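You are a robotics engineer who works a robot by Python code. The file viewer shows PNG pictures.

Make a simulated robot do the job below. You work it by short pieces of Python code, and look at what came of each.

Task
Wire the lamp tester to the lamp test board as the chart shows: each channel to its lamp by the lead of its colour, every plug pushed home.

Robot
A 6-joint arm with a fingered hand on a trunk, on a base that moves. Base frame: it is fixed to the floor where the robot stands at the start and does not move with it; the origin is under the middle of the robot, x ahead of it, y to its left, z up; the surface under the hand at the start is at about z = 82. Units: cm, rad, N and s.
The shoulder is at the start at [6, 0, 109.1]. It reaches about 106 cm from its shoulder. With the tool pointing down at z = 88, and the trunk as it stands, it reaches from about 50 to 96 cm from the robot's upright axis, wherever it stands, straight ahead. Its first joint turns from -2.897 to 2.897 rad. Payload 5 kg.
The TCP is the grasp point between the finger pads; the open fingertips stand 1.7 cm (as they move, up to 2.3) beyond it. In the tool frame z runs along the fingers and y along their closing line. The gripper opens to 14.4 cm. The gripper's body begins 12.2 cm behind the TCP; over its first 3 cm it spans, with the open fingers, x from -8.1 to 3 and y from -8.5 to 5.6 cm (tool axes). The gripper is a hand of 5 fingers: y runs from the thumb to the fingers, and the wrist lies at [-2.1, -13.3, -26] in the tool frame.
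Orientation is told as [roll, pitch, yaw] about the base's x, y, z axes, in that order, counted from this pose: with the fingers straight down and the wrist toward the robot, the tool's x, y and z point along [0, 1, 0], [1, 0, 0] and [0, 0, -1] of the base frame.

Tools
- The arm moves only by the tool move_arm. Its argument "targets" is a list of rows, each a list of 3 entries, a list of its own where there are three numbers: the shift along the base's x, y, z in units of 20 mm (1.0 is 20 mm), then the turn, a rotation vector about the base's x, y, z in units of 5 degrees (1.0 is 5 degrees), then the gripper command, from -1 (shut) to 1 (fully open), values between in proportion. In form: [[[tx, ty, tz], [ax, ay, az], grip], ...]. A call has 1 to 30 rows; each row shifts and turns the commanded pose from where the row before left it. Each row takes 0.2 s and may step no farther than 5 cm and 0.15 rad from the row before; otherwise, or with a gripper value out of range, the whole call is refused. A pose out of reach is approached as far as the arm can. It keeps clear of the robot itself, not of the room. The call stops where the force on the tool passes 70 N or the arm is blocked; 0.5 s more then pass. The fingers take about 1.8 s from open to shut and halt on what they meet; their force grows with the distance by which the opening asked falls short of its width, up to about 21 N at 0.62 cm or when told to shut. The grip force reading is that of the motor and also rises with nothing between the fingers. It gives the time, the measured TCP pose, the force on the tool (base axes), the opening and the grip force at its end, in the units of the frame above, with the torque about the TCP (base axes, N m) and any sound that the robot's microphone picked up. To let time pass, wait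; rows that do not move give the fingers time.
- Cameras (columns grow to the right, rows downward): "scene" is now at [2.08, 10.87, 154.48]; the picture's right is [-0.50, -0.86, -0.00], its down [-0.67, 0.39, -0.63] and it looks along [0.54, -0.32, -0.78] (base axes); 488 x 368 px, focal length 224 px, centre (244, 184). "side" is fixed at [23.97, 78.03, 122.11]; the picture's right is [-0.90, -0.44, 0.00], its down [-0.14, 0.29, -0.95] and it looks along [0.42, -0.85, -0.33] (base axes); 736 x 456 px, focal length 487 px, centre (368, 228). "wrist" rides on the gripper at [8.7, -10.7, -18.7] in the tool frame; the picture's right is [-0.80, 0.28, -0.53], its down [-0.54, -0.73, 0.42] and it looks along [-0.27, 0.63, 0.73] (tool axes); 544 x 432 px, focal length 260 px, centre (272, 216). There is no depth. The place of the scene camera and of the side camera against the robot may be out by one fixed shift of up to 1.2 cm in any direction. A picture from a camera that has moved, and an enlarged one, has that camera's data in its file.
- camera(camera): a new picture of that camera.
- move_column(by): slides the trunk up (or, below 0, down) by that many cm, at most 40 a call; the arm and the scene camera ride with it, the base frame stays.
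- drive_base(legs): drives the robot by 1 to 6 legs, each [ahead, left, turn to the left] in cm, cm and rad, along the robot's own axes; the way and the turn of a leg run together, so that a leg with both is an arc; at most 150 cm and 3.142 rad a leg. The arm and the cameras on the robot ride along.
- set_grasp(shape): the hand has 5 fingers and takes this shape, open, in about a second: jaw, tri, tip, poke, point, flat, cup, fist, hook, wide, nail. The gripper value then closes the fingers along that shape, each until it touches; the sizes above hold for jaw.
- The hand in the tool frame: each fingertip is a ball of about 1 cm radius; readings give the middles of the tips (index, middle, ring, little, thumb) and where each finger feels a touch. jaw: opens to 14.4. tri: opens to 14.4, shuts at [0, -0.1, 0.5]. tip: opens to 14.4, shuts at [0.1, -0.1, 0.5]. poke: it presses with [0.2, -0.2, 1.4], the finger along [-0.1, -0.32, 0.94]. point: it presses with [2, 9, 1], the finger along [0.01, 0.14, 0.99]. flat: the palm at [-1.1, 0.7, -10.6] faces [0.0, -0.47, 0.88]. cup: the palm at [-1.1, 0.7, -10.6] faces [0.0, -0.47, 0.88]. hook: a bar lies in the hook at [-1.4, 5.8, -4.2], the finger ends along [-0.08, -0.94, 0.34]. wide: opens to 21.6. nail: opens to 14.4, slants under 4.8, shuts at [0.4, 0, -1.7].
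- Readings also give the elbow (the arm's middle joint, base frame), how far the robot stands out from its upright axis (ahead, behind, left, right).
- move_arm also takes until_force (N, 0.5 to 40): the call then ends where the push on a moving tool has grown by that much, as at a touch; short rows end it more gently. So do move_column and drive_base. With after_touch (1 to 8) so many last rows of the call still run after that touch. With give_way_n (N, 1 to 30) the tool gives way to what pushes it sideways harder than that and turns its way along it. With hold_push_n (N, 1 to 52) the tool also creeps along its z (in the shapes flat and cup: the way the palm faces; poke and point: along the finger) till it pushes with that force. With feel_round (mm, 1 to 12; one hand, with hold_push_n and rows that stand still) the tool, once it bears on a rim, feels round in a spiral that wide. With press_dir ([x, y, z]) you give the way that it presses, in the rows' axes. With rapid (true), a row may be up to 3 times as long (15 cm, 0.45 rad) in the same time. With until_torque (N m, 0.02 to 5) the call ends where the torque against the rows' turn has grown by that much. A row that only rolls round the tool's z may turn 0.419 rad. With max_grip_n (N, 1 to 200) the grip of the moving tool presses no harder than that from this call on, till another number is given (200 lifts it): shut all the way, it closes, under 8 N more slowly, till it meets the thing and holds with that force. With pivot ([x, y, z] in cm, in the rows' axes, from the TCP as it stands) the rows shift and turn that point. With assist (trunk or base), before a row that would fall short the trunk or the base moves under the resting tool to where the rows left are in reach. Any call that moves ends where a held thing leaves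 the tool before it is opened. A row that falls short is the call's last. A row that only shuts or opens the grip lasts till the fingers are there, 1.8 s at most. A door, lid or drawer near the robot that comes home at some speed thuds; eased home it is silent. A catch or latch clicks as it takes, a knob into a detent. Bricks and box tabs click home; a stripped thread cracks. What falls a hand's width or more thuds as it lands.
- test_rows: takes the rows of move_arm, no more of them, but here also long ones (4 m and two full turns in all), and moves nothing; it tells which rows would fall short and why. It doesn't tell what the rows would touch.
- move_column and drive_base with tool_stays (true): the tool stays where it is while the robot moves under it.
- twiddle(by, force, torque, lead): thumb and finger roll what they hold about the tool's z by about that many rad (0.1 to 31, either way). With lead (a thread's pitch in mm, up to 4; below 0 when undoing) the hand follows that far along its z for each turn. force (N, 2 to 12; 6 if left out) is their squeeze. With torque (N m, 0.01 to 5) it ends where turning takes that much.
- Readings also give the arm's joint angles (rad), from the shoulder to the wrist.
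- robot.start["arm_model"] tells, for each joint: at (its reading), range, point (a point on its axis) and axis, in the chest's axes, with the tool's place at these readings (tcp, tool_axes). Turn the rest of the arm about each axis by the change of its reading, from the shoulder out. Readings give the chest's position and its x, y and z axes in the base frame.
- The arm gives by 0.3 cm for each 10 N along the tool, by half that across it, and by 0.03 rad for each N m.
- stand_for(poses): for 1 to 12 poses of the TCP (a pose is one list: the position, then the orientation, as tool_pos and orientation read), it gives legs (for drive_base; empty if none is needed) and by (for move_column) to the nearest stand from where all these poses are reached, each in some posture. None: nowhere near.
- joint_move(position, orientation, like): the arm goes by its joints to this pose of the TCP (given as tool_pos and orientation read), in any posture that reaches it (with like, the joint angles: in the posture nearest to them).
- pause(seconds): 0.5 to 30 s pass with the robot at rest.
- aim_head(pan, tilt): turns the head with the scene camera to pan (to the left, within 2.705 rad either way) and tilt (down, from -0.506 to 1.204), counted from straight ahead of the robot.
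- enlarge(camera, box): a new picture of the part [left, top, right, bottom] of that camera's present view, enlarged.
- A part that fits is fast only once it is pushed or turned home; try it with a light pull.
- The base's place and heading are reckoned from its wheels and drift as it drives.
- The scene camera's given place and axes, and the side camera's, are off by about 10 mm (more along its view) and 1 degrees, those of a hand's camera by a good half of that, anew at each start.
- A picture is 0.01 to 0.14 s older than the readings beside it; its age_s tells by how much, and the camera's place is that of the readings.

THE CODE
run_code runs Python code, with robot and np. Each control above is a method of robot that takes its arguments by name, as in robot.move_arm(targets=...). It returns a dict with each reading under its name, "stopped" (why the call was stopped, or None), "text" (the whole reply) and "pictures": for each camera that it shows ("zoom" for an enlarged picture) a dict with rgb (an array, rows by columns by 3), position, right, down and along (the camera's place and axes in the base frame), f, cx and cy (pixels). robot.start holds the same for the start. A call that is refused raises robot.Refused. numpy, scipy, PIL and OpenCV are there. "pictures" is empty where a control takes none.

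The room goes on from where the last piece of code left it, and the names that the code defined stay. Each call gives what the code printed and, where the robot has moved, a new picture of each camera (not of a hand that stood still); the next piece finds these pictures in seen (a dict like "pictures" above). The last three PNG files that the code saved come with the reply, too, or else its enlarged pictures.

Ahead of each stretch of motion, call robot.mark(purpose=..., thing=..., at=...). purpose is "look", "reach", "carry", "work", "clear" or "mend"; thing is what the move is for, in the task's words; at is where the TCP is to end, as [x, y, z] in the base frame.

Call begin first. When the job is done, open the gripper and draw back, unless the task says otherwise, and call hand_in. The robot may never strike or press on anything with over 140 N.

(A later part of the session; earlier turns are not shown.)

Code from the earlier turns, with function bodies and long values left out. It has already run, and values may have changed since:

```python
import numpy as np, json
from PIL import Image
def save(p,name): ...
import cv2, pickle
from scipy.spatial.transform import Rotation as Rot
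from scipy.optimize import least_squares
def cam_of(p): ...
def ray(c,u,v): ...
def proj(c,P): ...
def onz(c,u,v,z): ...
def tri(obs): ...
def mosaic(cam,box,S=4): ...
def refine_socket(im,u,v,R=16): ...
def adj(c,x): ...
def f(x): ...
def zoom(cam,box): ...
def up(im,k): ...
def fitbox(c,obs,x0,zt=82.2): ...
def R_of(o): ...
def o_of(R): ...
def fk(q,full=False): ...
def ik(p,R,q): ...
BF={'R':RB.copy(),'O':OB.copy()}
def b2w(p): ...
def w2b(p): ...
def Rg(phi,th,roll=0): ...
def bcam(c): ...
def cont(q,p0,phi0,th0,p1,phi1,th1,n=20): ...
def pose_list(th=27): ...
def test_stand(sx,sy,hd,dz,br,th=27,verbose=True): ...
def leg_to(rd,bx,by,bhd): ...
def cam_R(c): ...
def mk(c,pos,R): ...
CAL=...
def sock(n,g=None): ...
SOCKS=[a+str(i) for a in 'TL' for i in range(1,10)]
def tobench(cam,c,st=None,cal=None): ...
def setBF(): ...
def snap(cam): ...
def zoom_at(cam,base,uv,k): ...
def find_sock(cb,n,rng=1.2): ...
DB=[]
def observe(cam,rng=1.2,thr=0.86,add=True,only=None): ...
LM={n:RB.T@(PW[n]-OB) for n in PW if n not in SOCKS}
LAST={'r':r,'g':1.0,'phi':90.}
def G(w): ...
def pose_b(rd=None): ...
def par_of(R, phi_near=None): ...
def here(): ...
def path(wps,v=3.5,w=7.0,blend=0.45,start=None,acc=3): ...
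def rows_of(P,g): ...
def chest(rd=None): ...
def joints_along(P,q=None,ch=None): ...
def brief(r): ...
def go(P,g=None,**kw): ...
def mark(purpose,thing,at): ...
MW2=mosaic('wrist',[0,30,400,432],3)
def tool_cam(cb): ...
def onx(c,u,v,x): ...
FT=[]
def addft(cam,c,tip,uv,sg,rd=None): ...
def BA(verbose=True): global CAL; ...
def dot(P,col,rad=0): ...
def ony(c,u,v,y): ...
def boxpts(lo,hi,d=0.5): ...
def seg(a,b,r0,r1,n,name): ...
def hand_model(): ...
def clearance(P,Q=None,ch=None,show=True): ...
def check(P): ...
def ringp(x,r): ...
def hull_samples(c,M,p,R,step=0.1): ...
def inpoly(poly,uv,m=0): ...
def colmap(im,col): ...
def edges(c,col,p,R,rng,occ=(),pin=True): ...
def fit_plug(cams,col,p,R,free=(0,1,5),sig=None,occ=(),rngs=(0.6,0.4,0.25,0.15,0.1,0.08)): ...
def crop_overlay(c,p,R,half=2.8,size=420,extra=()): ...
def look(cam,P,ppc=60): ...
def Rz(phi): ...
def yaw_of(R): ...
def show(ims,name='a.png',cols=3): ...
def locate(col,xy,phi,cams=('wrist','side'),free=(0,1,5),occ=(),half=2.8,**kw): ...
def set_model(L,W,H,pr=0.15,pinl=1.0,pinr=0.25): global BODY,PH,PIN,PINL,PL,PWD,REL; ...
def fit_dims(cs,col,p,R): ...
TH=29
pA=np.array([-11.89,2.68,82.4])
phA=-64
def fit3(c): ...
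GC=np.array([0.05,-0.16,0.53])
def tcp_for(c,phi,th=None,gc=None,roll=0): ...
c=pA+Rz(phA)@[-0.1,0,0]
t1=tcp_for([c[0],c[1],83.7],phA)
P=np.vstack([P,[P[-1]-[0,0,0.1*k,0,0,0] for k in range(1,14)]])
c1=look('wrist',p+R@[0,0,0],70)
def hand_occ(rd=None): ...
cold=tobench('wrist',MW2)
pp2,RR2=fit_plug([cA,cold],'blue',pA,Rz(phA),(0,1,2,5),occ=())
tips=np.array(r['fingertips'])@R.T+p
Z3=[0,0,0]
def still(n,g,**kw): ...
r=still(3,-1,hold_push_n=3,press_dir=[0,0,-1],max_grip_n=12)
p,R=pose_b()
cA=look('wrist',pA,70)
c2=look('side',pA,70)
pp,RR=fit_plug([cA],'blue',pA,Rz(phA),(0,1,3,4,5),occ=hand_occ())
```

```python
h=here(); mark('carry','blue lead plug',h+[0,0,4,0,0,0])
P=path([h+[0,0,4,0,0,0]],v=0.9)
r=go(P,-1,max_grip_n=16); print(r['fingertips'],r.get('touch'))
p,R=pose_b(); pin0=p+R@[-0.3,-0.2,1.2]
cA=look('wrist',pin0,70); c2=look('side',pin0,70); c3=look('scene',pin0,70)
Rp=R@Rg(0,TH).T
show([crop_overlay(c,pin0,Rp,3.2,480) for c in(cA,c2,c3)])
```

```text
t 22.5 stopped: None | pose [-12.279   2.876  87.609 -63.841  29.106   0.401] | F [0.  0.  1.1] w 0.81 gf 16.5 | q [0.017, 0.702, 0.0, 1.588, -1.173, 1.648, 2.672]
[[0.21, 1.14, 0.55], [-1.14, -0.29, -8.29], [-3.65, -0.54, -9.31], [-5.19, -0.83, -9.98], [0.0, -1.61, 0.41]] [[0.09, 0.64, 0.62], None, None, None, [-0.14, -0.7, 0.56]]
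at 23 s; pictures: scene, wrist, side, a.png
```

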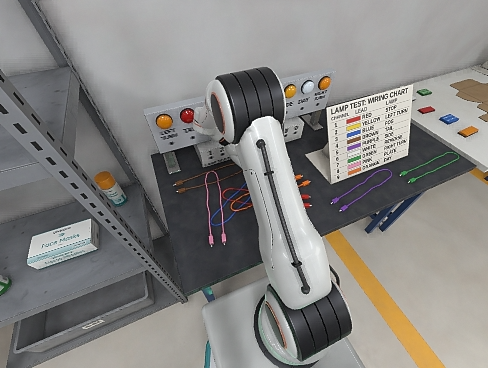

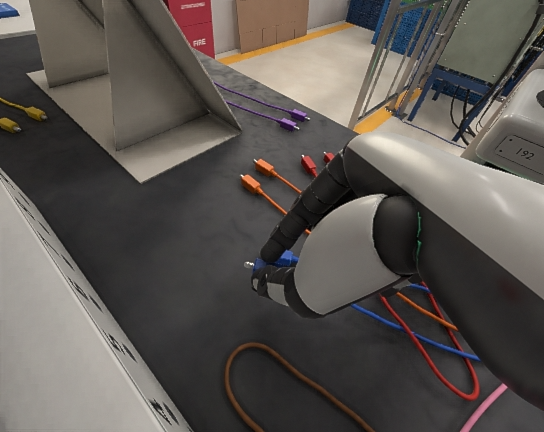

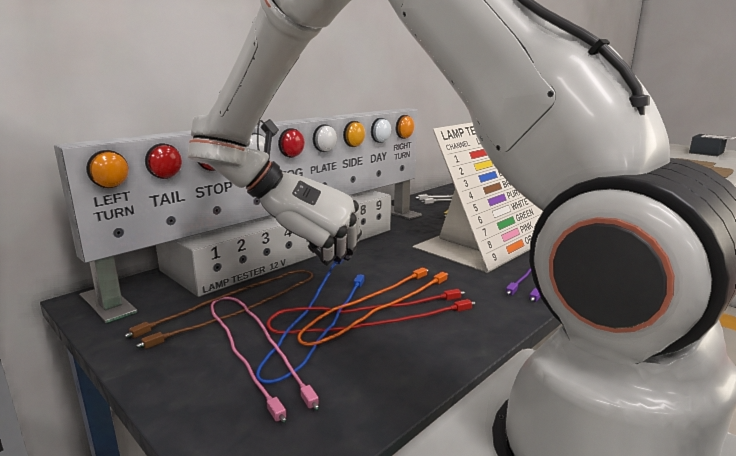

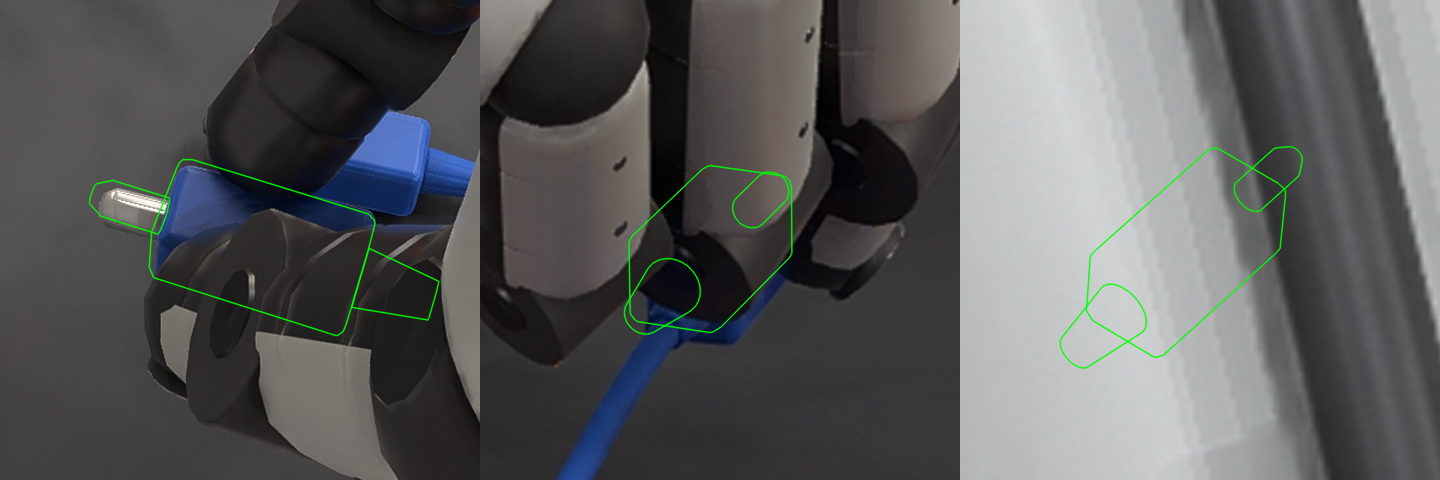

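```python
HELD={'pc':np.array([-0.25,-0.23,1.35]),'Rc':Rg(0,TH).T,'col':'blue'}
LP=2.7; 
def tool_for(n,gap,dy=0,dz=0,level=True):
    """tool pose that puts the held plug's pin tip gap cm before socket n"""
    Rc=HELD['Rc']
    if level:  # only pitch and yaw are corrected, the pin is round
        a=Rc[:,0]; best=least_squares(lambda x:(Rg(x[0],x[1])@a)[1:],[0,TH]); phi,th=best.x
    else: phi,th=0,TH
    R=Rg(phi,th); tip=HELD['pc']+Rc[:,0]*(LP/2+PINL)
    return np.r_[sock(n)+[-gap,dy,dz]-R@tip,phi,th,0]
T=tool_for('T3',1.5); print(T)
P=path([(-10.5,7,89,-30,TH),T],v=2,w=6); Q=check(P)
clearance([tool_for('T3',-1)],joints_along([tool_for('T3',-1)],Q[-1])[0])
mark('carry','blue lead plug to channel 3',T)
r=go(P); print(r['fingertips'],r.get('touch'))
FT[:]=[(a,b,c_,d,e,f_*3) for a,b,c_,d,e,f_ in FT]
observe('wrist',rng=0.8); BA()
def held_now():
    p,R=pose_b(); return p+R@HELD['pc'],R@HELD['Rc']
pp,RR=held_now()
cA=look('wrist',pp+[1.2,0,0],65); c2=look('side',pp+[1.2,0,0],70)
show([crop_overlay(c,pp,RR,4,600,extra=[sock('T3')]) for c in(cA,c2)])
```

```text
[-4.286 10.164 87.526  0.    29.     0.   ]
rows 13 ik err 0.0 min|q6| 0.78 max dq 0.08 q end [-0.015  0.453  0.     2.023 -1.556  0.784  2.684]
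clear: [(2.9, 'thumbtip', 'tester', 13), (3.0, 'indextip', 'tester', 13), (3.5, 'camera', 'lamps', 0)]
clear: [(0.4, 'thumbtip', 'tester', 0), (0.5, 'indextip', 'tester', 0), (1.6, 'thumb', 'tester', 0), (2.5, 'index', 'tester', 0), (3.8, 'curled', 'tester', 0)]
t 25.7 stopped: None | pose [-4.276 10.247 87.509 -0.3   28.705 -0.115] | F [-0.156 -0.161  0.   ] w 0.78 gf 16.2 | q [-0.021, 0.456, 0.0, 2.016, -1.543, 0.799, 2.669]
[[0.21, 1.14, 0.55], [-1.14, -0.29, -8.29], [-3.65, -0.54, -9.31], [-5.19, -0.83, -9.98], [0.09, -1.63, 0.38]] [[0.08, 0.49, 0.68], None, None, None, [0.01, -0.81, 0.65]]
wrist sees ['T1', 'T2', 'T3', 'T4', 'T5', 'L3', 'L4', 'L5', 'L6', 'L7', 'L8']
wrist [-0.197  0.67  -0.535  0.005  0.008 -0.004]
scene [-0.832  0.673  1.165  0.016  0.003  0.016]
side [-0.703  0.263 -0.487 -0.001 -0.008  0.001]
geo [ 5.2    8.6    5.003 -0.002  8.709 86.524]
stand [[76.722 -0.257 -0.001 -0.33 ]
 [76.109 -1.1    0.001 -0.338]]
('scene', 18, 0.02, [-0.013, -0.003, 0.009, -0.0, 0.0, -0.001])
('side', 18, 0.02, [-0.0, 0.0, -0.0, 0.0, 0.0, -0.0])
('wrist', 12, 0.05, [0.028, -0.005, -0.029, 0.001, -0.001, -0.001])
('wrist', 11, 0.05, [-0.027, -0.006, -0.002, 0.0, 0.001, -0.0])
('ft', 'wrist', array([-6.9,  8.9]))
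('ft', 'wrist', array([0.6, 7.1]))
('ft', 'side', array([-7.8,  8.1]))
sd wrist [0.124 0.185 0.325 0.001 0.002 0.003] geo [0.014 0.023 0.018 0.008 0.026 0.382] stand [0.092 0.121 0.01  0.003]
at 26 s; pictures: scene, wrist, side, a.png
```

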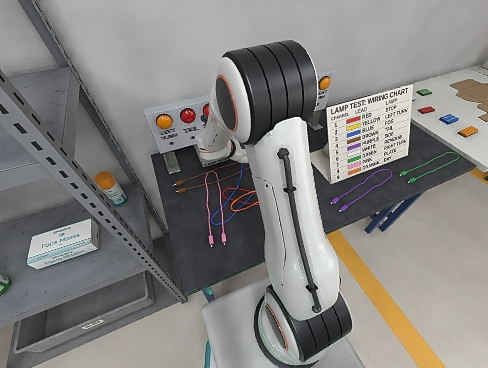

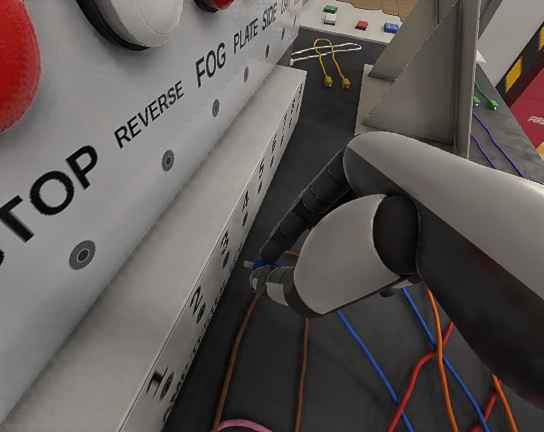

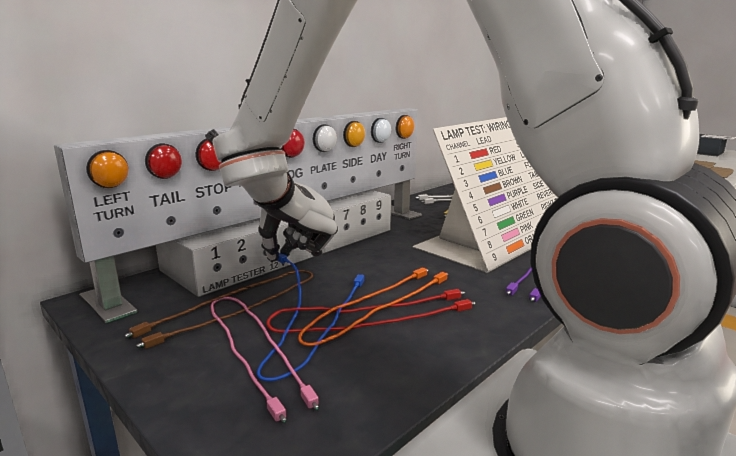

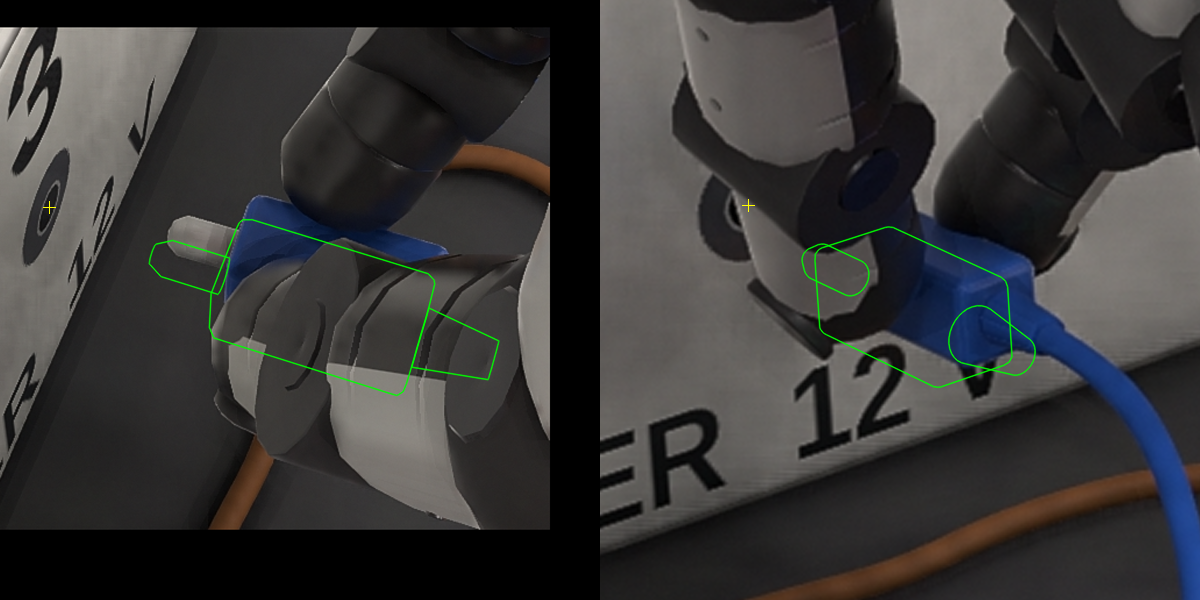

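```python
import inspect
def BA(verbose=True):
    global CAL
    lm=[n for n in LM if sum(n in d['o'] for d in DB)>=2]; ns=len(CAL['stand'])
    def unpack(x):
        cal={'wrist':x[0:6],'scene':x[6:12],'side':x[12:18],'geo':x[18:24],'stand':list(x[24:24+4*ns].reshape(-1,4))}
        k=24+4*ns; L=dict(zip(lm,x[k:k+3*len(lm)].reshape(-1,3))); k+=3*len(lm)
        return cal,L,x[k:].reshape(-1,6)
    def res(x,det=False):
        cal,L,N=unpack(x); r=[]; out=[]
        for d,nz in zip(DB,N):
            c=tobench(d['cam'],d['c'],d['st'],cal)
            c=mk(c,c['position']+nz[:3],Rot.from_rotvec(nz[3:]).as_matrix()@np.array([c['right'],c['down'],c['along']]).T)
            ks=[n for n in d['o'] if n in SOCKS or n in L]
            P=np.array([sock(n,cal['geo']) if n in SOCKS else L[n] for n in ks])
            e=proj(c,P)-np.array([d['o'][n] for n in ks]); w=np.array([1/0.12 if n in SOCKS else 1/0.5 for n in ks])
            r+=list((e*w[:,None]).ravel()); out.append((d['cam'],len(ks),round(float(np.sqrt((e**2).mean())),2),nz.round(3).tolist()))
            sp,sr={'wrist':(0.05,0.0015),'scene':(0.15,0.003),'side':(0.001,0.0001)}[d['cam']]
            r+=list(nz[:3]/sp)+list(nz[3:]/sr)
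        r+=list(cal['wrist'][:3]/0.5)+list(cal['wrist'][3:]/0.008)+list(cal['scene'][:3]/1.2)+list(cal['scene'][3:]/0.015)
        r+=list(cal['side'][:3]/2)+list(cal['side'][3:]/0.03)
        for s in cal['stand']: r.append(s[2]/0.01)
        r+=list((cal['geo']-[5.2,8.6,5.0,0,8.7,86.4])/0.005)
        return out if det else np.array(r)
    x0=np.r_[CAL['wrist'],CAL['scene'],CAL['side'],CAL['geo'],np.ravel(CAL['stand']),np.ravel([LM[n] for n in lm]),np.zeros(6*len(DB))]
    s=least_squares(res,x0,x_scale='jac',max_nfev=30)
    cal,L,N=unpack(s.x); CAL={k:([a.copy() for a in v] if k=='stand' else v.copy()) for k,v in cal.items()}; LM.update(L); setBF()
    if verbose:
        for k in CAL: print(k,np.array(CAL[k]))
        for o in res(s.x,True)[-2:]: print(o)
BA(); ZT=82.0
def register(rec):
    c=tobench(rec['cam'],rec['c']); ks=list(rec['o']); R0=cam_R(c)
    if not ks: return np.zeros(6)
    Ps=np.array([sock(n) for n in ks]); U=np.array([rec['o'][n] for n in ks])
    def f(x): return np.r_[(proj(mk(c,c['position']+x[:3],Rot.from_rotvec(x[3:]).as_matrix()@R0),Ps)-U).ravel()/0.12,x[:3]/0.06,x[3:]/0.002]
    s=least_squares(f,np.zeros(6),loss='soft_l1'); return s.x
def applyreg(c,x): return mk(c,c['position']+x[:3],Rot.from_rotvec(x[3:]).as_matrix()@cam_R(c))
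def occ_now():
    rd=LAST['r']; p,R=pose_b(); ft=np.array(rd['fingertips']); th=ft[4]; ix=ft[0]
    O=seg(th+[0,0.1,0.25],th+[0.1,-1.5,-2.2],1.15,1.4,5,'')+seg(th+[0.1,-1.5,-2.2],(0.6,-4.5,-7),1.4,1.6,6,'')+seg((0.6,-4.5,-7),(0.9,-3.5,-13),1.9,2.3,6,'')+seg(ix+[0,-0.15,0.25],ix+[0.2,1.8,-2.2],0.9,1.0,4,'')
    return [(R@c+p,r_) for c,r_,_ in O]
def measure(n,cams=('wrist','side'),sig=(0.3,0.15,0.3,0.12,0.12,0.12),obs=True,half=3.2,rngs=(0.5,0.35,0.25,0.15,0.1,0.08),**kw):
    pp,RR=held_now(); cs=[]
    for k in cams:
        c=look(k,pp+[1.0,0,0],65)
        if c is None: continue
        if k=='wrist' and obs:
            rec=observe('wrist',rng=0.6,add=False); LAST['rec']=rec; x=register(rec); LAST['reg']=x; print('reg',x); c=applyreg(c,x)
        cs.append(c)
    LAST['cs']=cs
    return refit(n,sig=sig,half=half,rngs=rngs,**kw)
def refit(n,sig=(0.3,0.15,0.3,0.12,0.12,0.12),half=3.2,rngs=(0.5,0.35,0.25,0.15,0.1,0.08),shift=(0,0,0),size=520):
    cs=LAST['cs']; pp,RR=held_now()
    pp,RR=fit_plug(cs,HELD['col'],pp+shift,RR,(0,1,2,3,4,5),sig=sig,occ=occ_now(),rngs=rngs)
    p,R=pose_b(); HELD['pc']=R.T@(pp-p); HELD['Rc']=R.T@RR
    tip=pp+RR[:,0]*(LP/2+PINL); print('tip - socket',tip-sock(n),'yaw,pitch(down),roll',Rot.from_matrix(RR).as_euler('ZYX',degrees=True),'pc',HELD['pc'])
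    show([crop_overlay(c,pp,RR,half,size,extra=[sock(n)]) for c in cs])
    return tip-sock(n)
HELD['pc']=np.array([-0.25,-0.15,1.1])
measure('T3')
```

```text
wrist [-0.219  0.717 -0.399  0.005  0.008 -0.004]
scene [-0.79   0.67   1.303  0.016  0.003  0.016]
side [-0.651  0.252 -0.602 -0.001 -0.008  0.001]
geo [ 5.199  8.597  5.002 -0.001  8.703 86.4  ]
stand [[76.729 -0.281 -0.001 -0.329]
 [76.113 -1.142  0.001 -0.338]]
('wrist', 12, 0.05, [0.039, -0.005, -0.03, 0.001, -0.001, -0.001])
('wrist', 11, 0.05, [-0.036, -0.008, -0.001, 0.0, 0.001, -0.0])
wrist sees ['T1', 'T2', 'T3', 'T4', 'T5', 'L3', 'L4', 'L5', 'L6', 'L7', 'L8']
reg [-0.039 -0.006  0.001  0.     0.001 -0.   ]
fit blue n [38, 34] inl 0.91 moved [-0.019 -0.247 -0.029 -0.149 -0.051  0.044]
tip - socket [-1.673 -0.143  0.095] yaw,pitch(down),roll [ 2.489 -2.423 -8.707] pc [-0.281  0.097  1.116]
at 26 s; pictures: a.png
```

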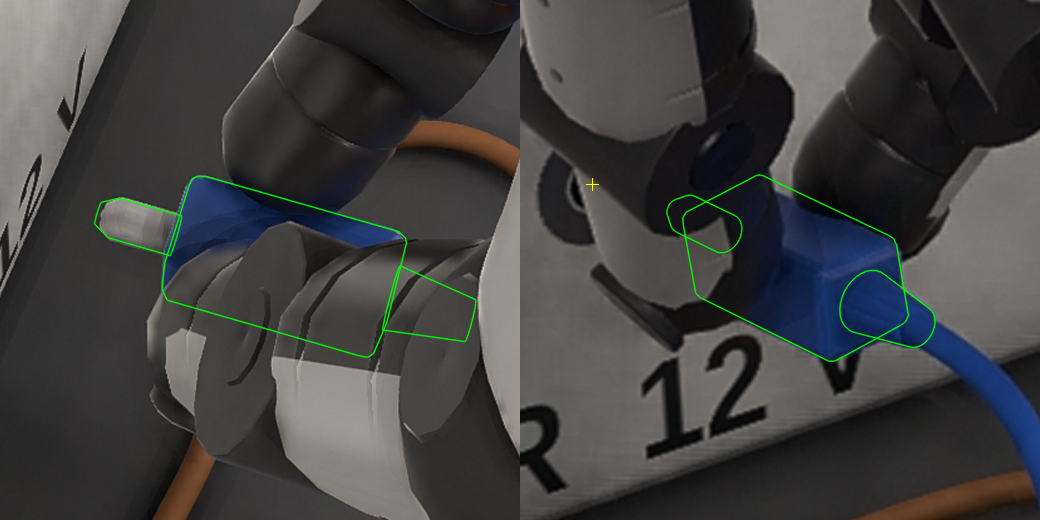

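```python
def ins_path(n,g0,g1,step=0.12,dy=0,dz=0):
    A=tool_for(n,g0,dy,dz); P=path([A],v=0.6,w=2.5,acc=2)
    k=int(np.ceil((g0-g1)/step)); return np.vstack([P,[tool_for(n,g,dy,dz) for g in np.linspace(g0,g1,k+1)[1:]]])
def tip_err(n):
    pp,RR=held_now(); return pp+RR[:,0]*(LP/2+PINL)-sock(n)
P=ins_path('T3',0.4,-0.55); print(len(P)-1)
mark('work','blue lead plug into channel 3',tool_for('T3',-1))
r=go(P,until_force=4); print(tip_err('T3')); print(r['text'])
measure('T3',obs=False,rngs=(0.25,0.15,0.1,0.08,0.08))
```

```text
12
t 28.7 stopped: stopped in row 12: the force on the tool changed by as much as was asked; the commanded pose now lies on the row's line, as far along as the tool got | pose [-2.195 10.424 87.769 -2.756 26.413  0.057] | F [-0.936  1.155  1.1  ] w 0.77 gf 16.0 | q [-0.033, 0.51, 0.0, 1.901, -1.417, 0.867, 2.517]
[ 0.395 -0.083  0.25 ]
clock: 28.7
tool_pos: [77.5, 9.42, 87.77]
orientation: [0.461, 0.001, -1.957]
contact_force: [-0.5, 1.4, 1.1]
wrist_torque: [0.05, -0.01, 0.02]
gripper_width: 0.77
grasp_force: 16.0
shape: tip
fingertips: [[0.21, 1.14, 0.55], [-1.14, -0.29, -8.29], [-3.65, -0.54, -9.31], [-5.19, -0.83, -9.98], [0.09, -1.63, 0.38]]
touch: [[0.15, 0.47, 0.65], -, -, -, [-0.04, -0.77, 0.67]]
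joint angles: [-0.033, 0.51, 0.0, 1.901, -1.417, 0.867, 2.517]
elbow: [40.84, 35.77, 138.39]
joints allow a turn about the tool's z of: [2.443, -0.873]
trunk travel left (down, up): [-50.0, 9.0]
robot x, y, heading: [15.71, 43.56, -0.333]
stands out: [71.7, 31.9, 31.9, 31.9]
chest position: [15.42, 43.89, 109.07]
chest axes: [[0.9458, -0.3246, -0.0012], [0.3246, 0.9458, -0.0004], [0.0012, 0.0, 1.0]]
head pan, tilt: [-0.4, 0.899]
stopped in row 12: the force on the tool changed by as much as was asked; the commanded pose now lies on the row's line, as far along as the tool got
fit blue n [42, 34] inl 0.79 moved [-0.175  0.199 -0.132 -0.209 -0.008  0.034]
tip - socket [0.219 0.176 0.087] yaw,pitch(down),roll [  1.937  -0.084 -20.391] pc [-0.516 -0.071  1.179]
at 29 s; pictures: scene, wrist, side, a.png
```

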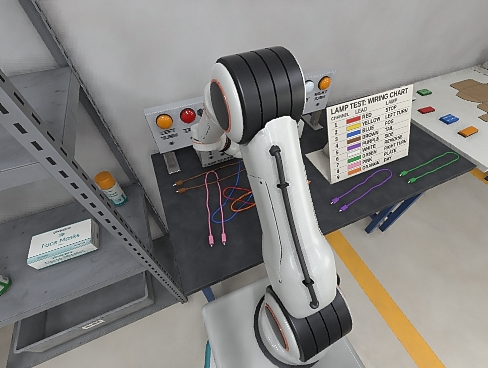

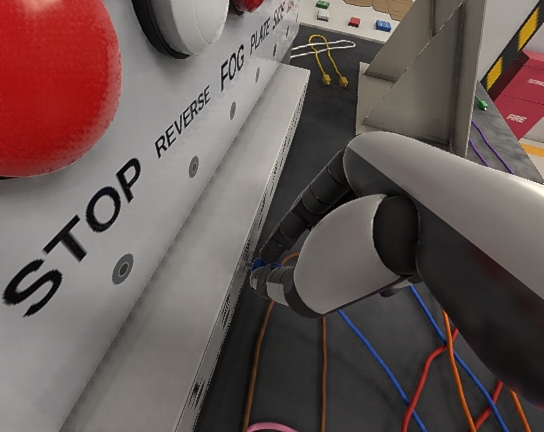

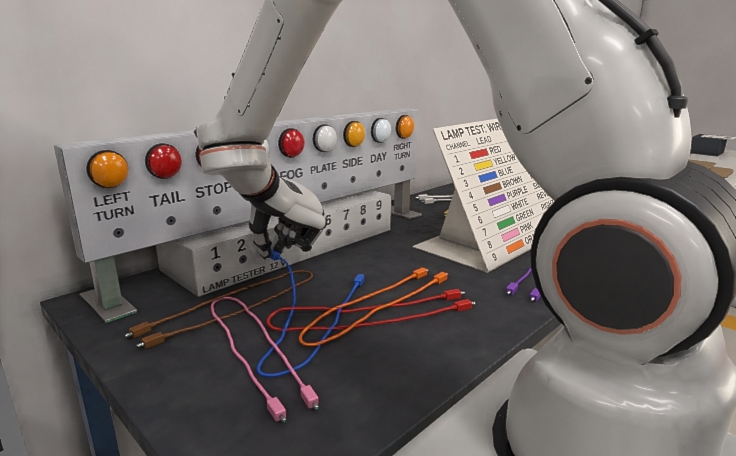

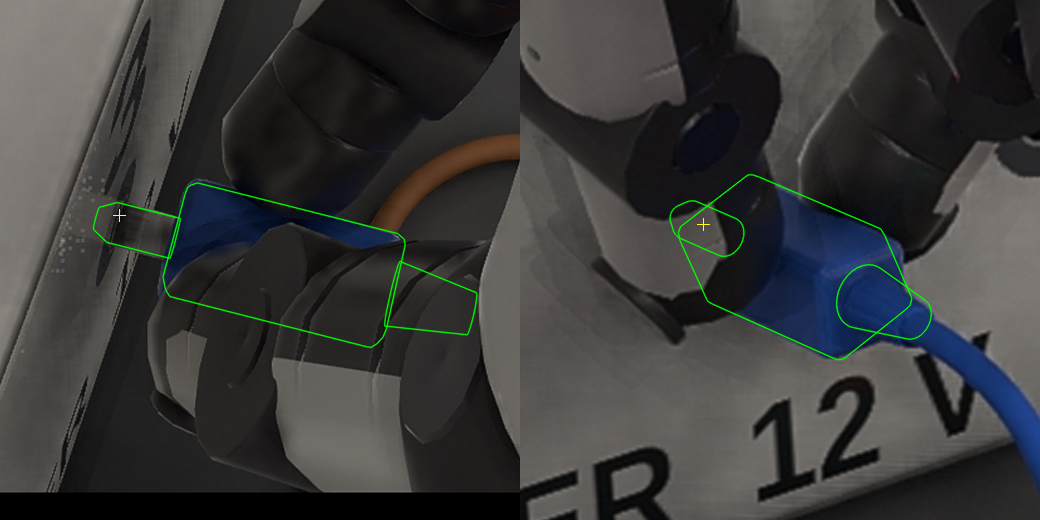

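```python
HELD['pc']=np.array([-0.281,0.097,1.116])
def shift_path(d,n,h=None):
    h=here() if h is None else h; return np.array([h+np.r_[np.array(d,float)*k/n,0,0,0] for k in range(n+1)])
mark('work','blue lead plug into channel 3',here()+[0.7,0,0,0,0,0])
r=go(shift_path([1.1,0,0],9),until_force=13,max_grip_n=21); print(r['text'])
pp,RR=held_now(); cA=look('wrist',pp+[1,0,0],80); c2=look('side',pp+[1,0,0],80)
show([crop_overlay(c,sock('T3')-[1.38,0,0],np.eye(3),3.0,560) for c in(cA,c2)])
```

```text
t 30.7 stopped: stopped in row 8: the force on the tool changed by as much as was asked; the commanded pose now lies on the row's line, as far along as the tool got | pose [-2.236 10.208 87.719 -2.985 26.413  0.172] | F [-5.592 -0.376  1.4  ] w 0.61 gf 21.1 | q [-0.03, 0.515, 0.0, 1.892, -1.412, 0.871, 2.506]
clock: 30.7
tool_pos: [77.39, 9.23, 87.72]
orientation: [0.461, 0.003, -1.961]
contact_force: [-5.4, 1.5, 1.4]
wrist_torque: [0.0, 0.02, -0.02]
gripper_width: 0.61
grasp_force: 21.1
shape: tip
fingertips: [[0.55, 1.12, 0.61], [-1.14, -0.29, -8.29], [-3.65, -0.54, -9.31], [-5.19, -0.83, -9.98], [-0.01, -1.53, 0.38]]
touch: [[0.28, 0.48, 0.73], -, -, -, [-0.14, -0.83, 0.78]]
joint angles: [-0.03, 0.515, 0.0, 1.892, -1.412, 0.871, 2.506]
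elbow: [40.76, 35.61, 138.19]
joints allow a turn about the tool's z of: [2.443, -0.873]
trunk travel left (down, up): [-50.0, 9.0]
robot x, y, heading: [15.73, 43.56, -0.333]
stands out: [72.0, 31.9, 31.9, 31.9]
chest position: [15.39, 43.89, 109.07]
chest axes: [[0.9459, -0.3245, -0.0008], [0.3245, 0.9459, -0.0003], [0.0008, 0.0, 1.0]]
head pan, tilt: [-0.4, 0.899]
stopped in row 8: the force on the tool changed by as much as was asked; the commanded pose now lies on the row's line, as far along as the tool got
at 31 s; pictures: scene, wrist, side, a.png
```

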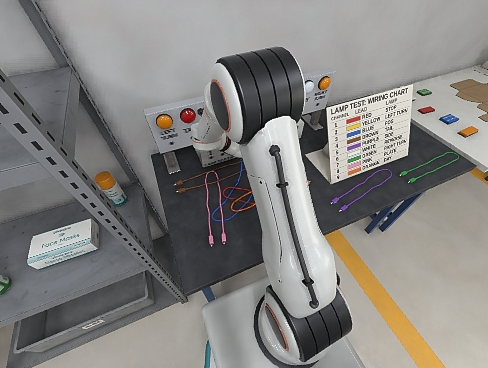

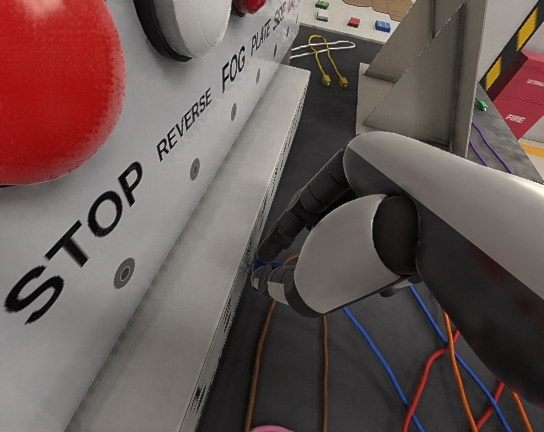

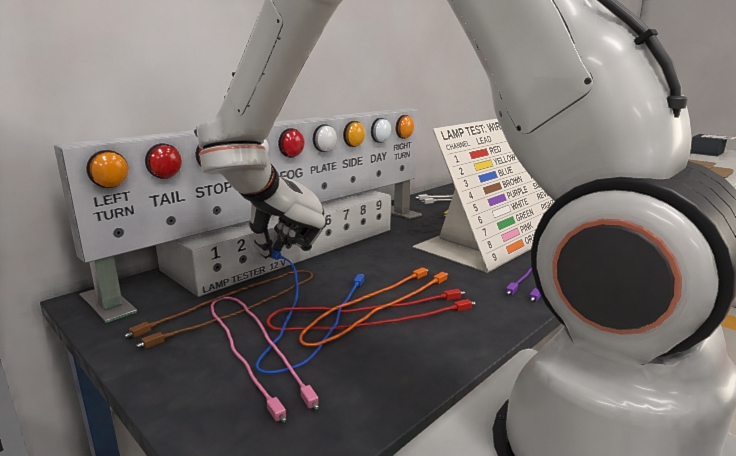

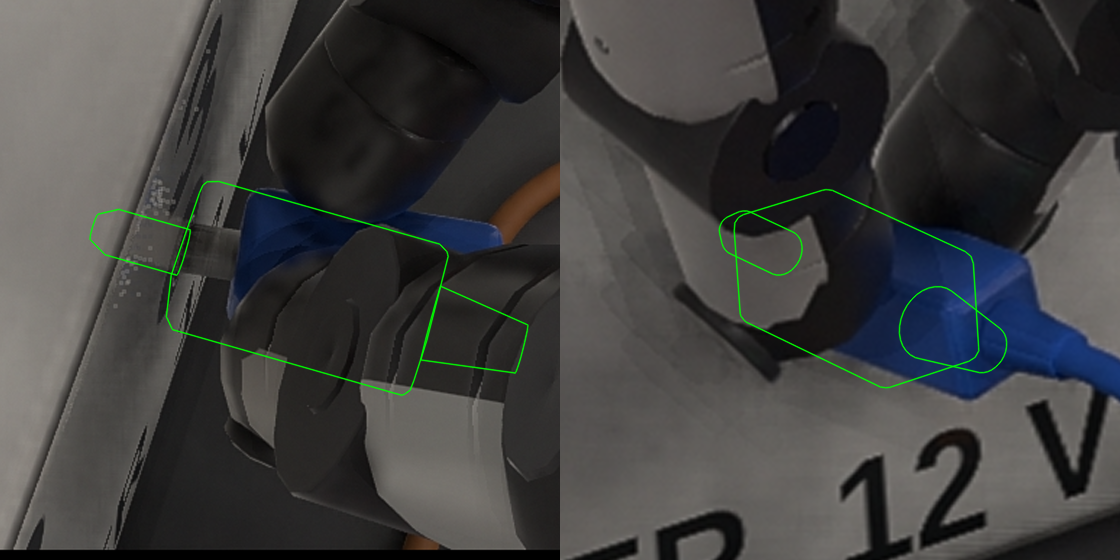

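```python
cA=look('wrist',sock('T3')-[1.0,0,0],90); c2=look('side',sock('T3')-[2.5,0,0],90)
rec=observe('wrist',rng=0.6,add=False); x=register(rec); print(x); cA=applyreg(cA,x); LAST['cs']=[cA,c2]
pp,RR=fit_plug([cA,c2],'blue',sock('T3')+[-1.9,-0.15,0.05],Rot.from_euler('ZYX',[5,0,-9],degrees=True).as_matrix(),(0,1,2,3,4,5),sig=(0.2,0.2,0.2,0.06,0.06,0.06),occ=occ_now(),rngs=(0.2,0.15,0.1,0.08))
print(pp+RR[:,0]*2.35-sock('T3'),Rot.from_matrix(RR).as_euler('ZYX',degrees=True))
def gam(c,g=0.6): d=dict(c); d['rgb']=(255*(c['rgb']/255.)**g).astype(np.uint8); return d
def raw(c,P,half,size):
    u=proj(c,P); ppc=c['f']/((P-c['position'])@c['along']); k=size/(2*half*ppc)
    return cv2.warpAffine(gam(c)['rgb'],np.array([[k,0,size/2-k*u[0]],[0,k,size/2-k*u[1]]]),(size,size),flags=cv2.INTER_CUBIC)
show([raw(cA,sock('T3')-[0.8,0,0],1.8,520),raw(c2,pp,2.6,520)]+[crop_overlay(gam(c),pp,RR,2.6,520) for c in(cA,c2)],cols=2)
```

```text
wrist sees ['L3', 'L4', 'L5', 'L6', 'L7']
[-0.022 -0.001 -0.041  0.     0.001  0.   ]
fit blue n [36, 36] inl 0.91 moved [-0.079 -0.122 -0.065 -0.134 -0.017  0.047]
[0.361 0.034 0.019] [  7.851  -0.331 -16.66 ]
at 31 s; pictures: a.png
```

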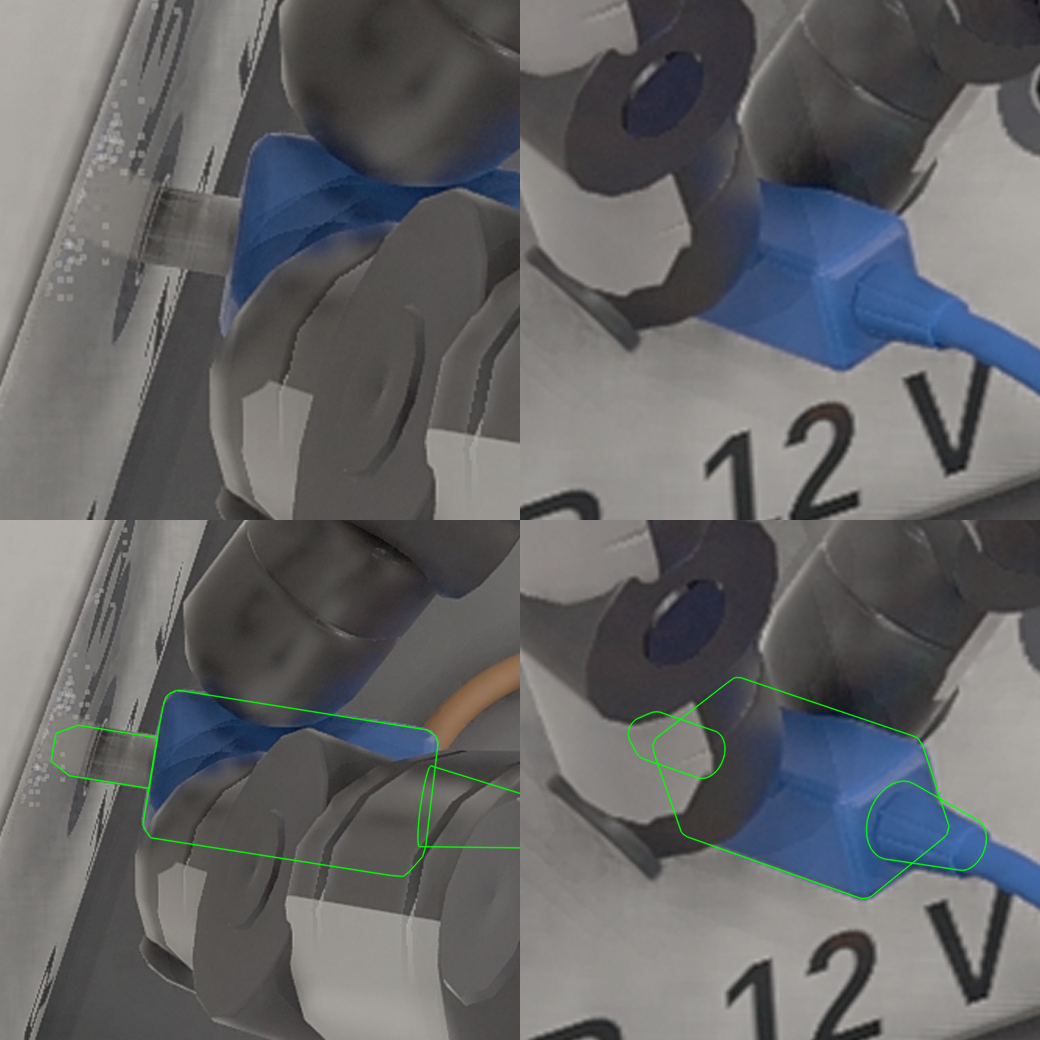

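```python
p,R=pose_b(); HELD['pc']=R.T@(pp-p); HELD['Rc']=R.T@RR
tip=pp+RR[:,0]*2.35; h=here()
def pivot_path(h,tip,dphi,dth,n,d=(0,0,0)):
    loc=Rg(*h[3:]).T@(tip-h[:3]); out=[]
    for t in np.linspace(0,1,n+1):
        o=h[3:]+np.array([dphi,dth,0])*t; out.append(np.r_[tip+np.array(d)*t-Rg(*o)@loc,o])
    return np.array(out)
mark('work','blue lead plug into channel 3',h+[0.7,0.3,0,0,0,0])
r=go(pivot_path(h,tip,-7,0,3,(-0.1,0,0)),max_grip_n=17)
strip=[]
for k in range(7):
    r=go(shift_path([0.2,0,0],1)); print('   tips',r['fingertips'][0],r['fingertips'][4],r.get('sound'))
    c=look('wrist',sock('T3')-[1.0,0,0],70); strip.append(raw(c,sock('T3')-[1.3,0,0],2.2,300))
    if (BF['R'].T@np.array(r['contact_force']))[0]<-19: break
show(strip,cols=4)
```

```text
t 31.8 stopped: None | pose [-2.131 10.542 87.899 -9.517 26.814 -0.172] | F [-1.323 -2.267  5.2  ] w 0.23 gf 4.9 | q [-0.063, 0.552, 0.0, 1.829, -1.368, 0.993, 2.508]
t 32.6 stopped: stopped in row 1: the held thing left the tool; the commanded pose is now the measured one | pose [-2.065 10.597 87.909 -9.402 26.814 -0.172] | F [-1.372 -1.224  2.1  ] w 0.22 gf 5.2 | q [-0.063, 0.546, 0.0, 1.831, -1.367, 0.995, 2.505]
   tips [0.31, 0.48, 0.46] [0.0, -1.02, 0.31] None
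t 33.1 stopped: None | pose [-1.977 10.649 87.969 -9.517 26.872 -0.172] | F [-2.907 -0.174  2.3  ] w 0.22 gf 5.1 | q [-0.063, 0.55, 0.0, 1.826, -1.365, 0.997, 2.499]
   tips [0.31, 0.48, 0.46] [0.0, -1.02, 0.31] None
t 33.6 stopped: None | pose [-1.772 10.456 88.109 -9.574 26.757 -0.229] | F [-2.159 -1.395  3.1  ] w 0.26 gf 5.4 | q [-0.063, 0.555, 0.0, 1.817, -1.363, 0.998, 2.494]
   tips [0.29, 0.58, 0.49] [0.0, -1.02, 0.31] None
t 34.1 stopped: None | pose [-1.701 10.587 88.079 -9.574 26.757 -0.229] | F [-4.651 -1.847  3.3  ] w 0.18 gf 4.7 | q [-0.063, 0.56, 0.0, 1.81, -1.361, 1.0, 2.491]
   tips [0.25, 0.65, 0.47] [-0.05, -0.71, 0.33] None
t 34.8 stopped: None | pose [-1.38  10.488 87.959 -9.574 26.757 -0.229] | F [-4.86  -0.649  4.7  ] w 0.18 gf 4.9 | q [-0.061, 0.564, 0.0, 1.803, -1.358, 1.002, 2.485]
   tips [0.25, 0.65, 0.47] [-0.05, -0.71, 0.33] None
t 35.4 stopped: None | pose [-1.292 10.508 87.979 -9.574 26.757 -0.229] | F [-5.926 -1.235  4.4  ] w 0.18 gf 4.8 | q [-0.061, 0.567, 0.0, 1.796, -1.356, 1.004, 2.48]
   tips [0.24, 0.62, 0.39] [-0.07, -0.77, 0.32] None
t 35.8 stopped: None | pose [-1.135 10.606 88.129 -9.632 26.643 -0.229] | F [-9.065 -0.749  6.5  ] w 0.17 gf 4.9 | q [-0.061, 0.571, 0.0, 1.791, -1.354, 1.007, 2.477]
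   tips [0.22, 0.6, 0.48] [-0.2, -0.84, 0.26] None
at 36 s; pictures: scene, wrist, side, a.png
```

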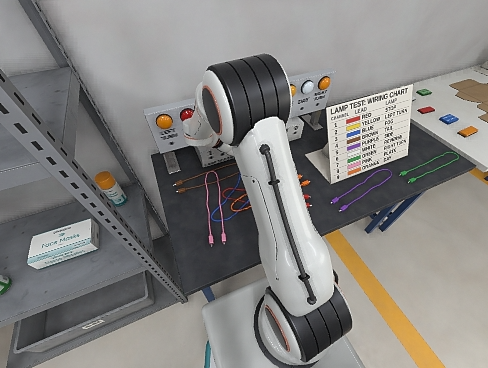

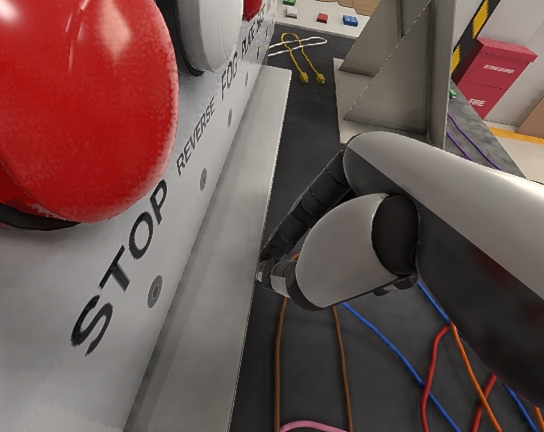

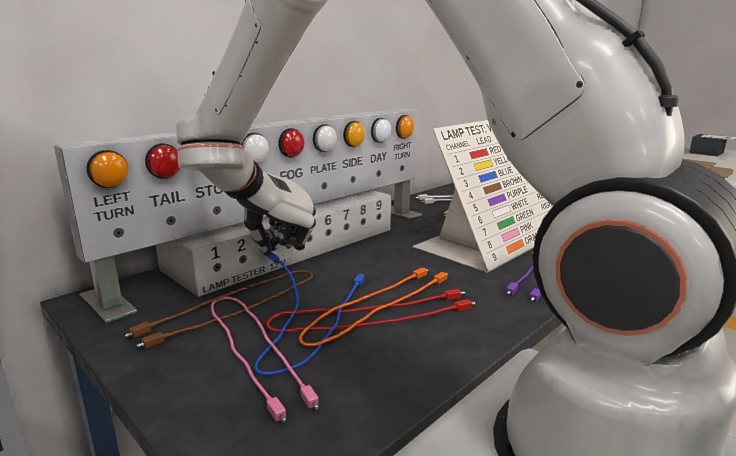

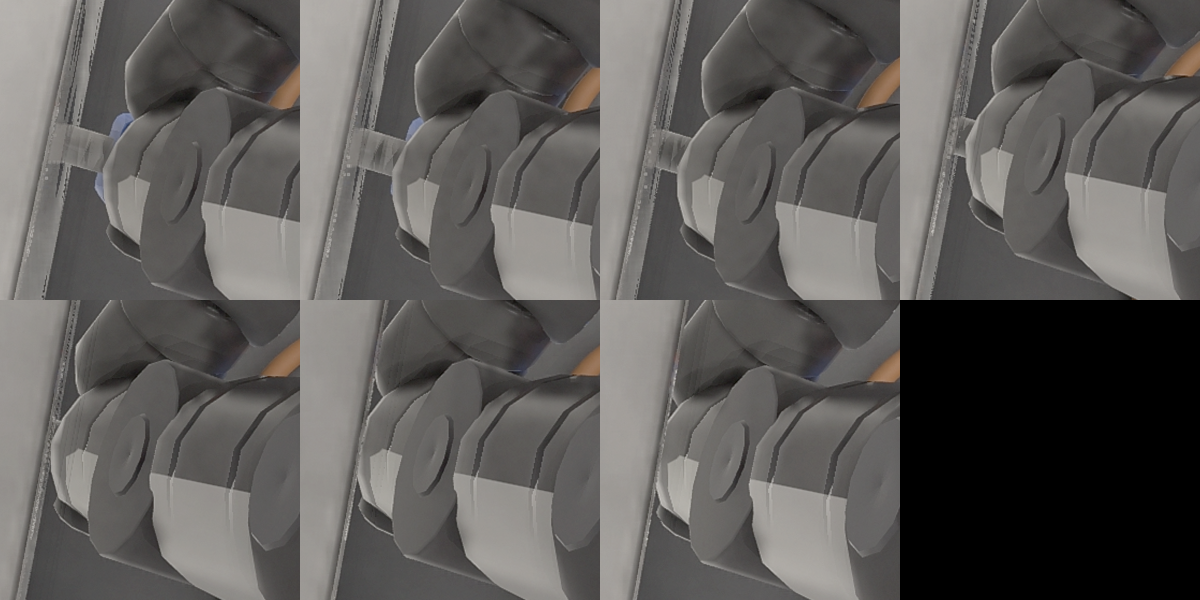

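```python
c2=look('side',sock('T3')-[2.0,0,0],90); print(r.get('touch'))
show([raw(c2,sock('T3')-[2,0,0],3.5,640),crop_overlay(gam(c2),sock('T3')-[2.0,0,0],np.eye(3),3.5,640)])
```

```text
[[0.23, 0.18, 1.07], None, None, None, [-0.03, -0.69, 1.34]]
at 36 s; pictures: a.png
```

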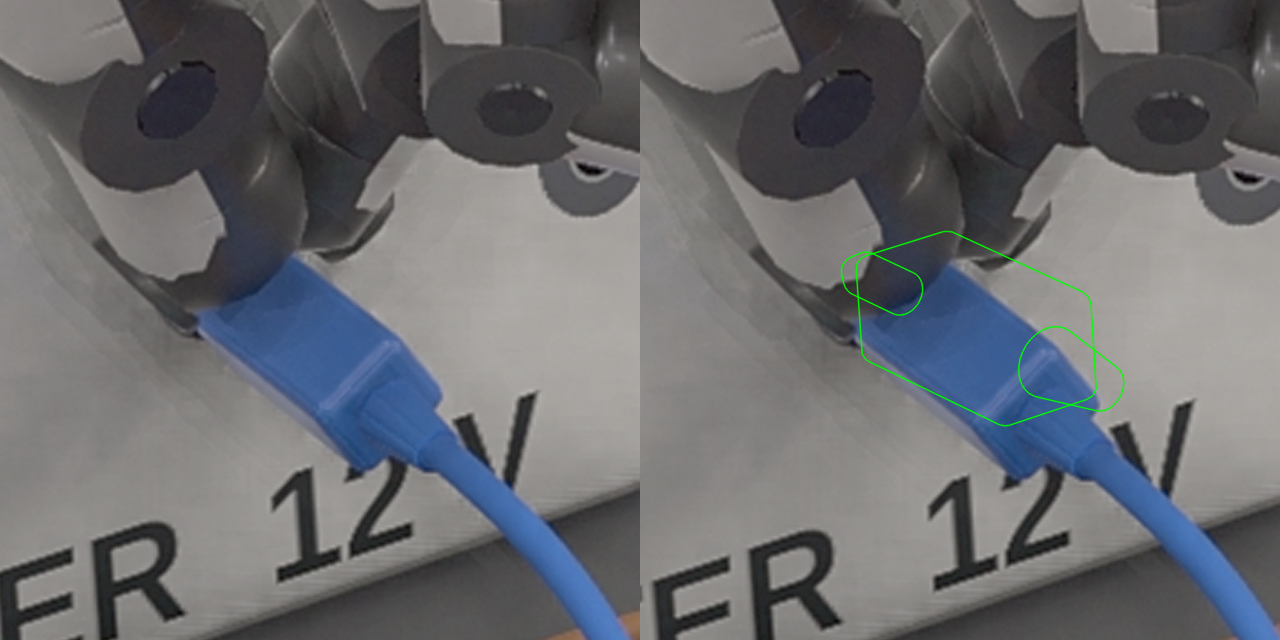

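```python
h=here(); tgt=np.array([-2.55,10.45,87.9,-4,29,0])
mark('mend','blue lead plug',tgt)
P=path([tgt],v=0.45,w=2)
r=go(P,G(2.7)); print(r['fingertips'],r.get('touch'))
c2=look('side',sock('T3')-[2.0,0,0],90); cA=look('wrist',sock('T3')-[1.5,0,0],70)
show([crop_overlay(gam(c),sock('T3')-[2.0,0,0],np.eye(3),3.5,560) for c in(cA,c2)])
```

```text
t 37.4 stopped: None | pose [-2.254 10.531 87.659 -3.787 29.278  0.172] | F [ 0.304 -1.165  0.6  ] w 2.67 gf 0.0 | q [-0.04, 0.506, 0.0, 1.925, -1.477, 0.86, 2.623]
[[-0.05, 2.36, 0.61], [-1.27, -0.56, -6.66], [-3.52, -0.95, -7.9], [-5.09, -1.06, -8.8], [-0.04, -2.48, 0.48]] None
at 37 s; pictures: scene, wrist, side, a.png
```

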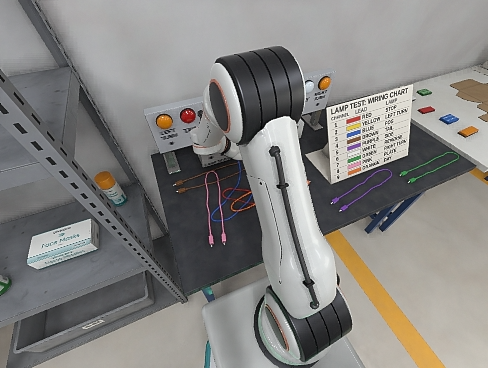

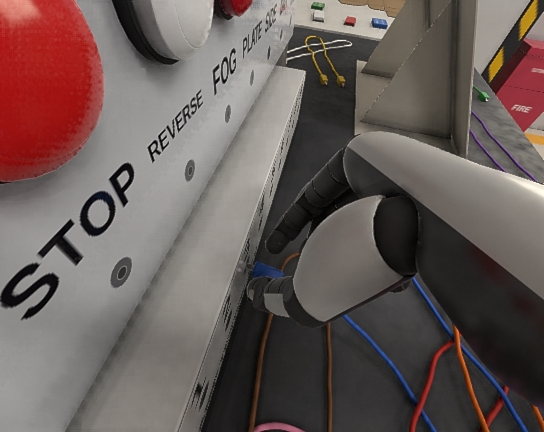

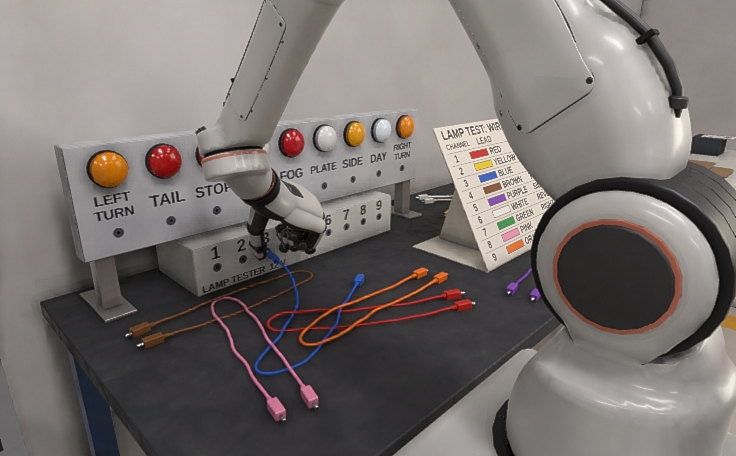

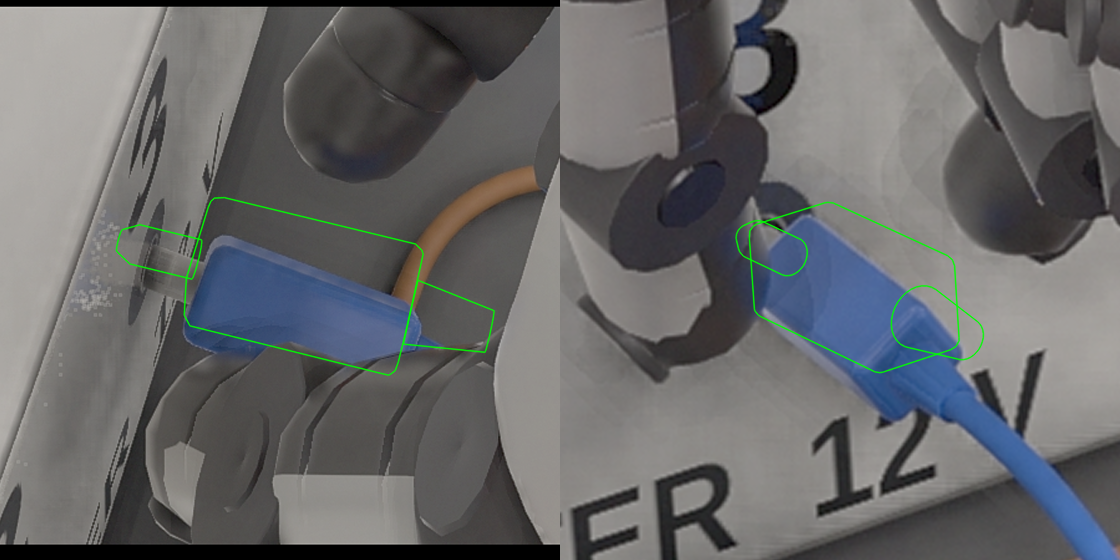

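```python
rec=observe('wrist',rng=0.6,add=False); x=register(rec); cA=applyreg(cA,x)
R0_=Rot.from_euler('ZYX',[-6,-10,-33],degrees=True).as_matrix(); p0_=sock('T3')+[0.35,0,0]-R0_[:,0]*2.35
pp,RR=fit_plug([cA,c2],'blue',p0_,R0_,(0,1,2,3,4,5),sig=(0.3,0.3,0.3,0.2,0.2,0.2),occ=occ_now(),rngs=(0.3,0.2,0.15,0.1,0.08))
print(pp,pp+RR[:,0]*2.35-sock('T3'),Rot.from_matrix(RR).as_euler('ZYX',degrees=True))
show([crop_overlay(gam(c),pp,RR,2.6,480) for c in(cA,c2)])
```

```text
wrist sees ['L3', 'L4', 'L5', 'L6', 'L7', 'L8']
fit blue n [50, 56] inl 0.82 moved [-0.108 -0.14   0.006 -0.083  0.025  0.047]
[-2.084 10.538 86.053] [ 0.24  -0.046 -0.05 ] [ -4.603  -7.276 -37.967]
at 37 s; pictures: a.png
```

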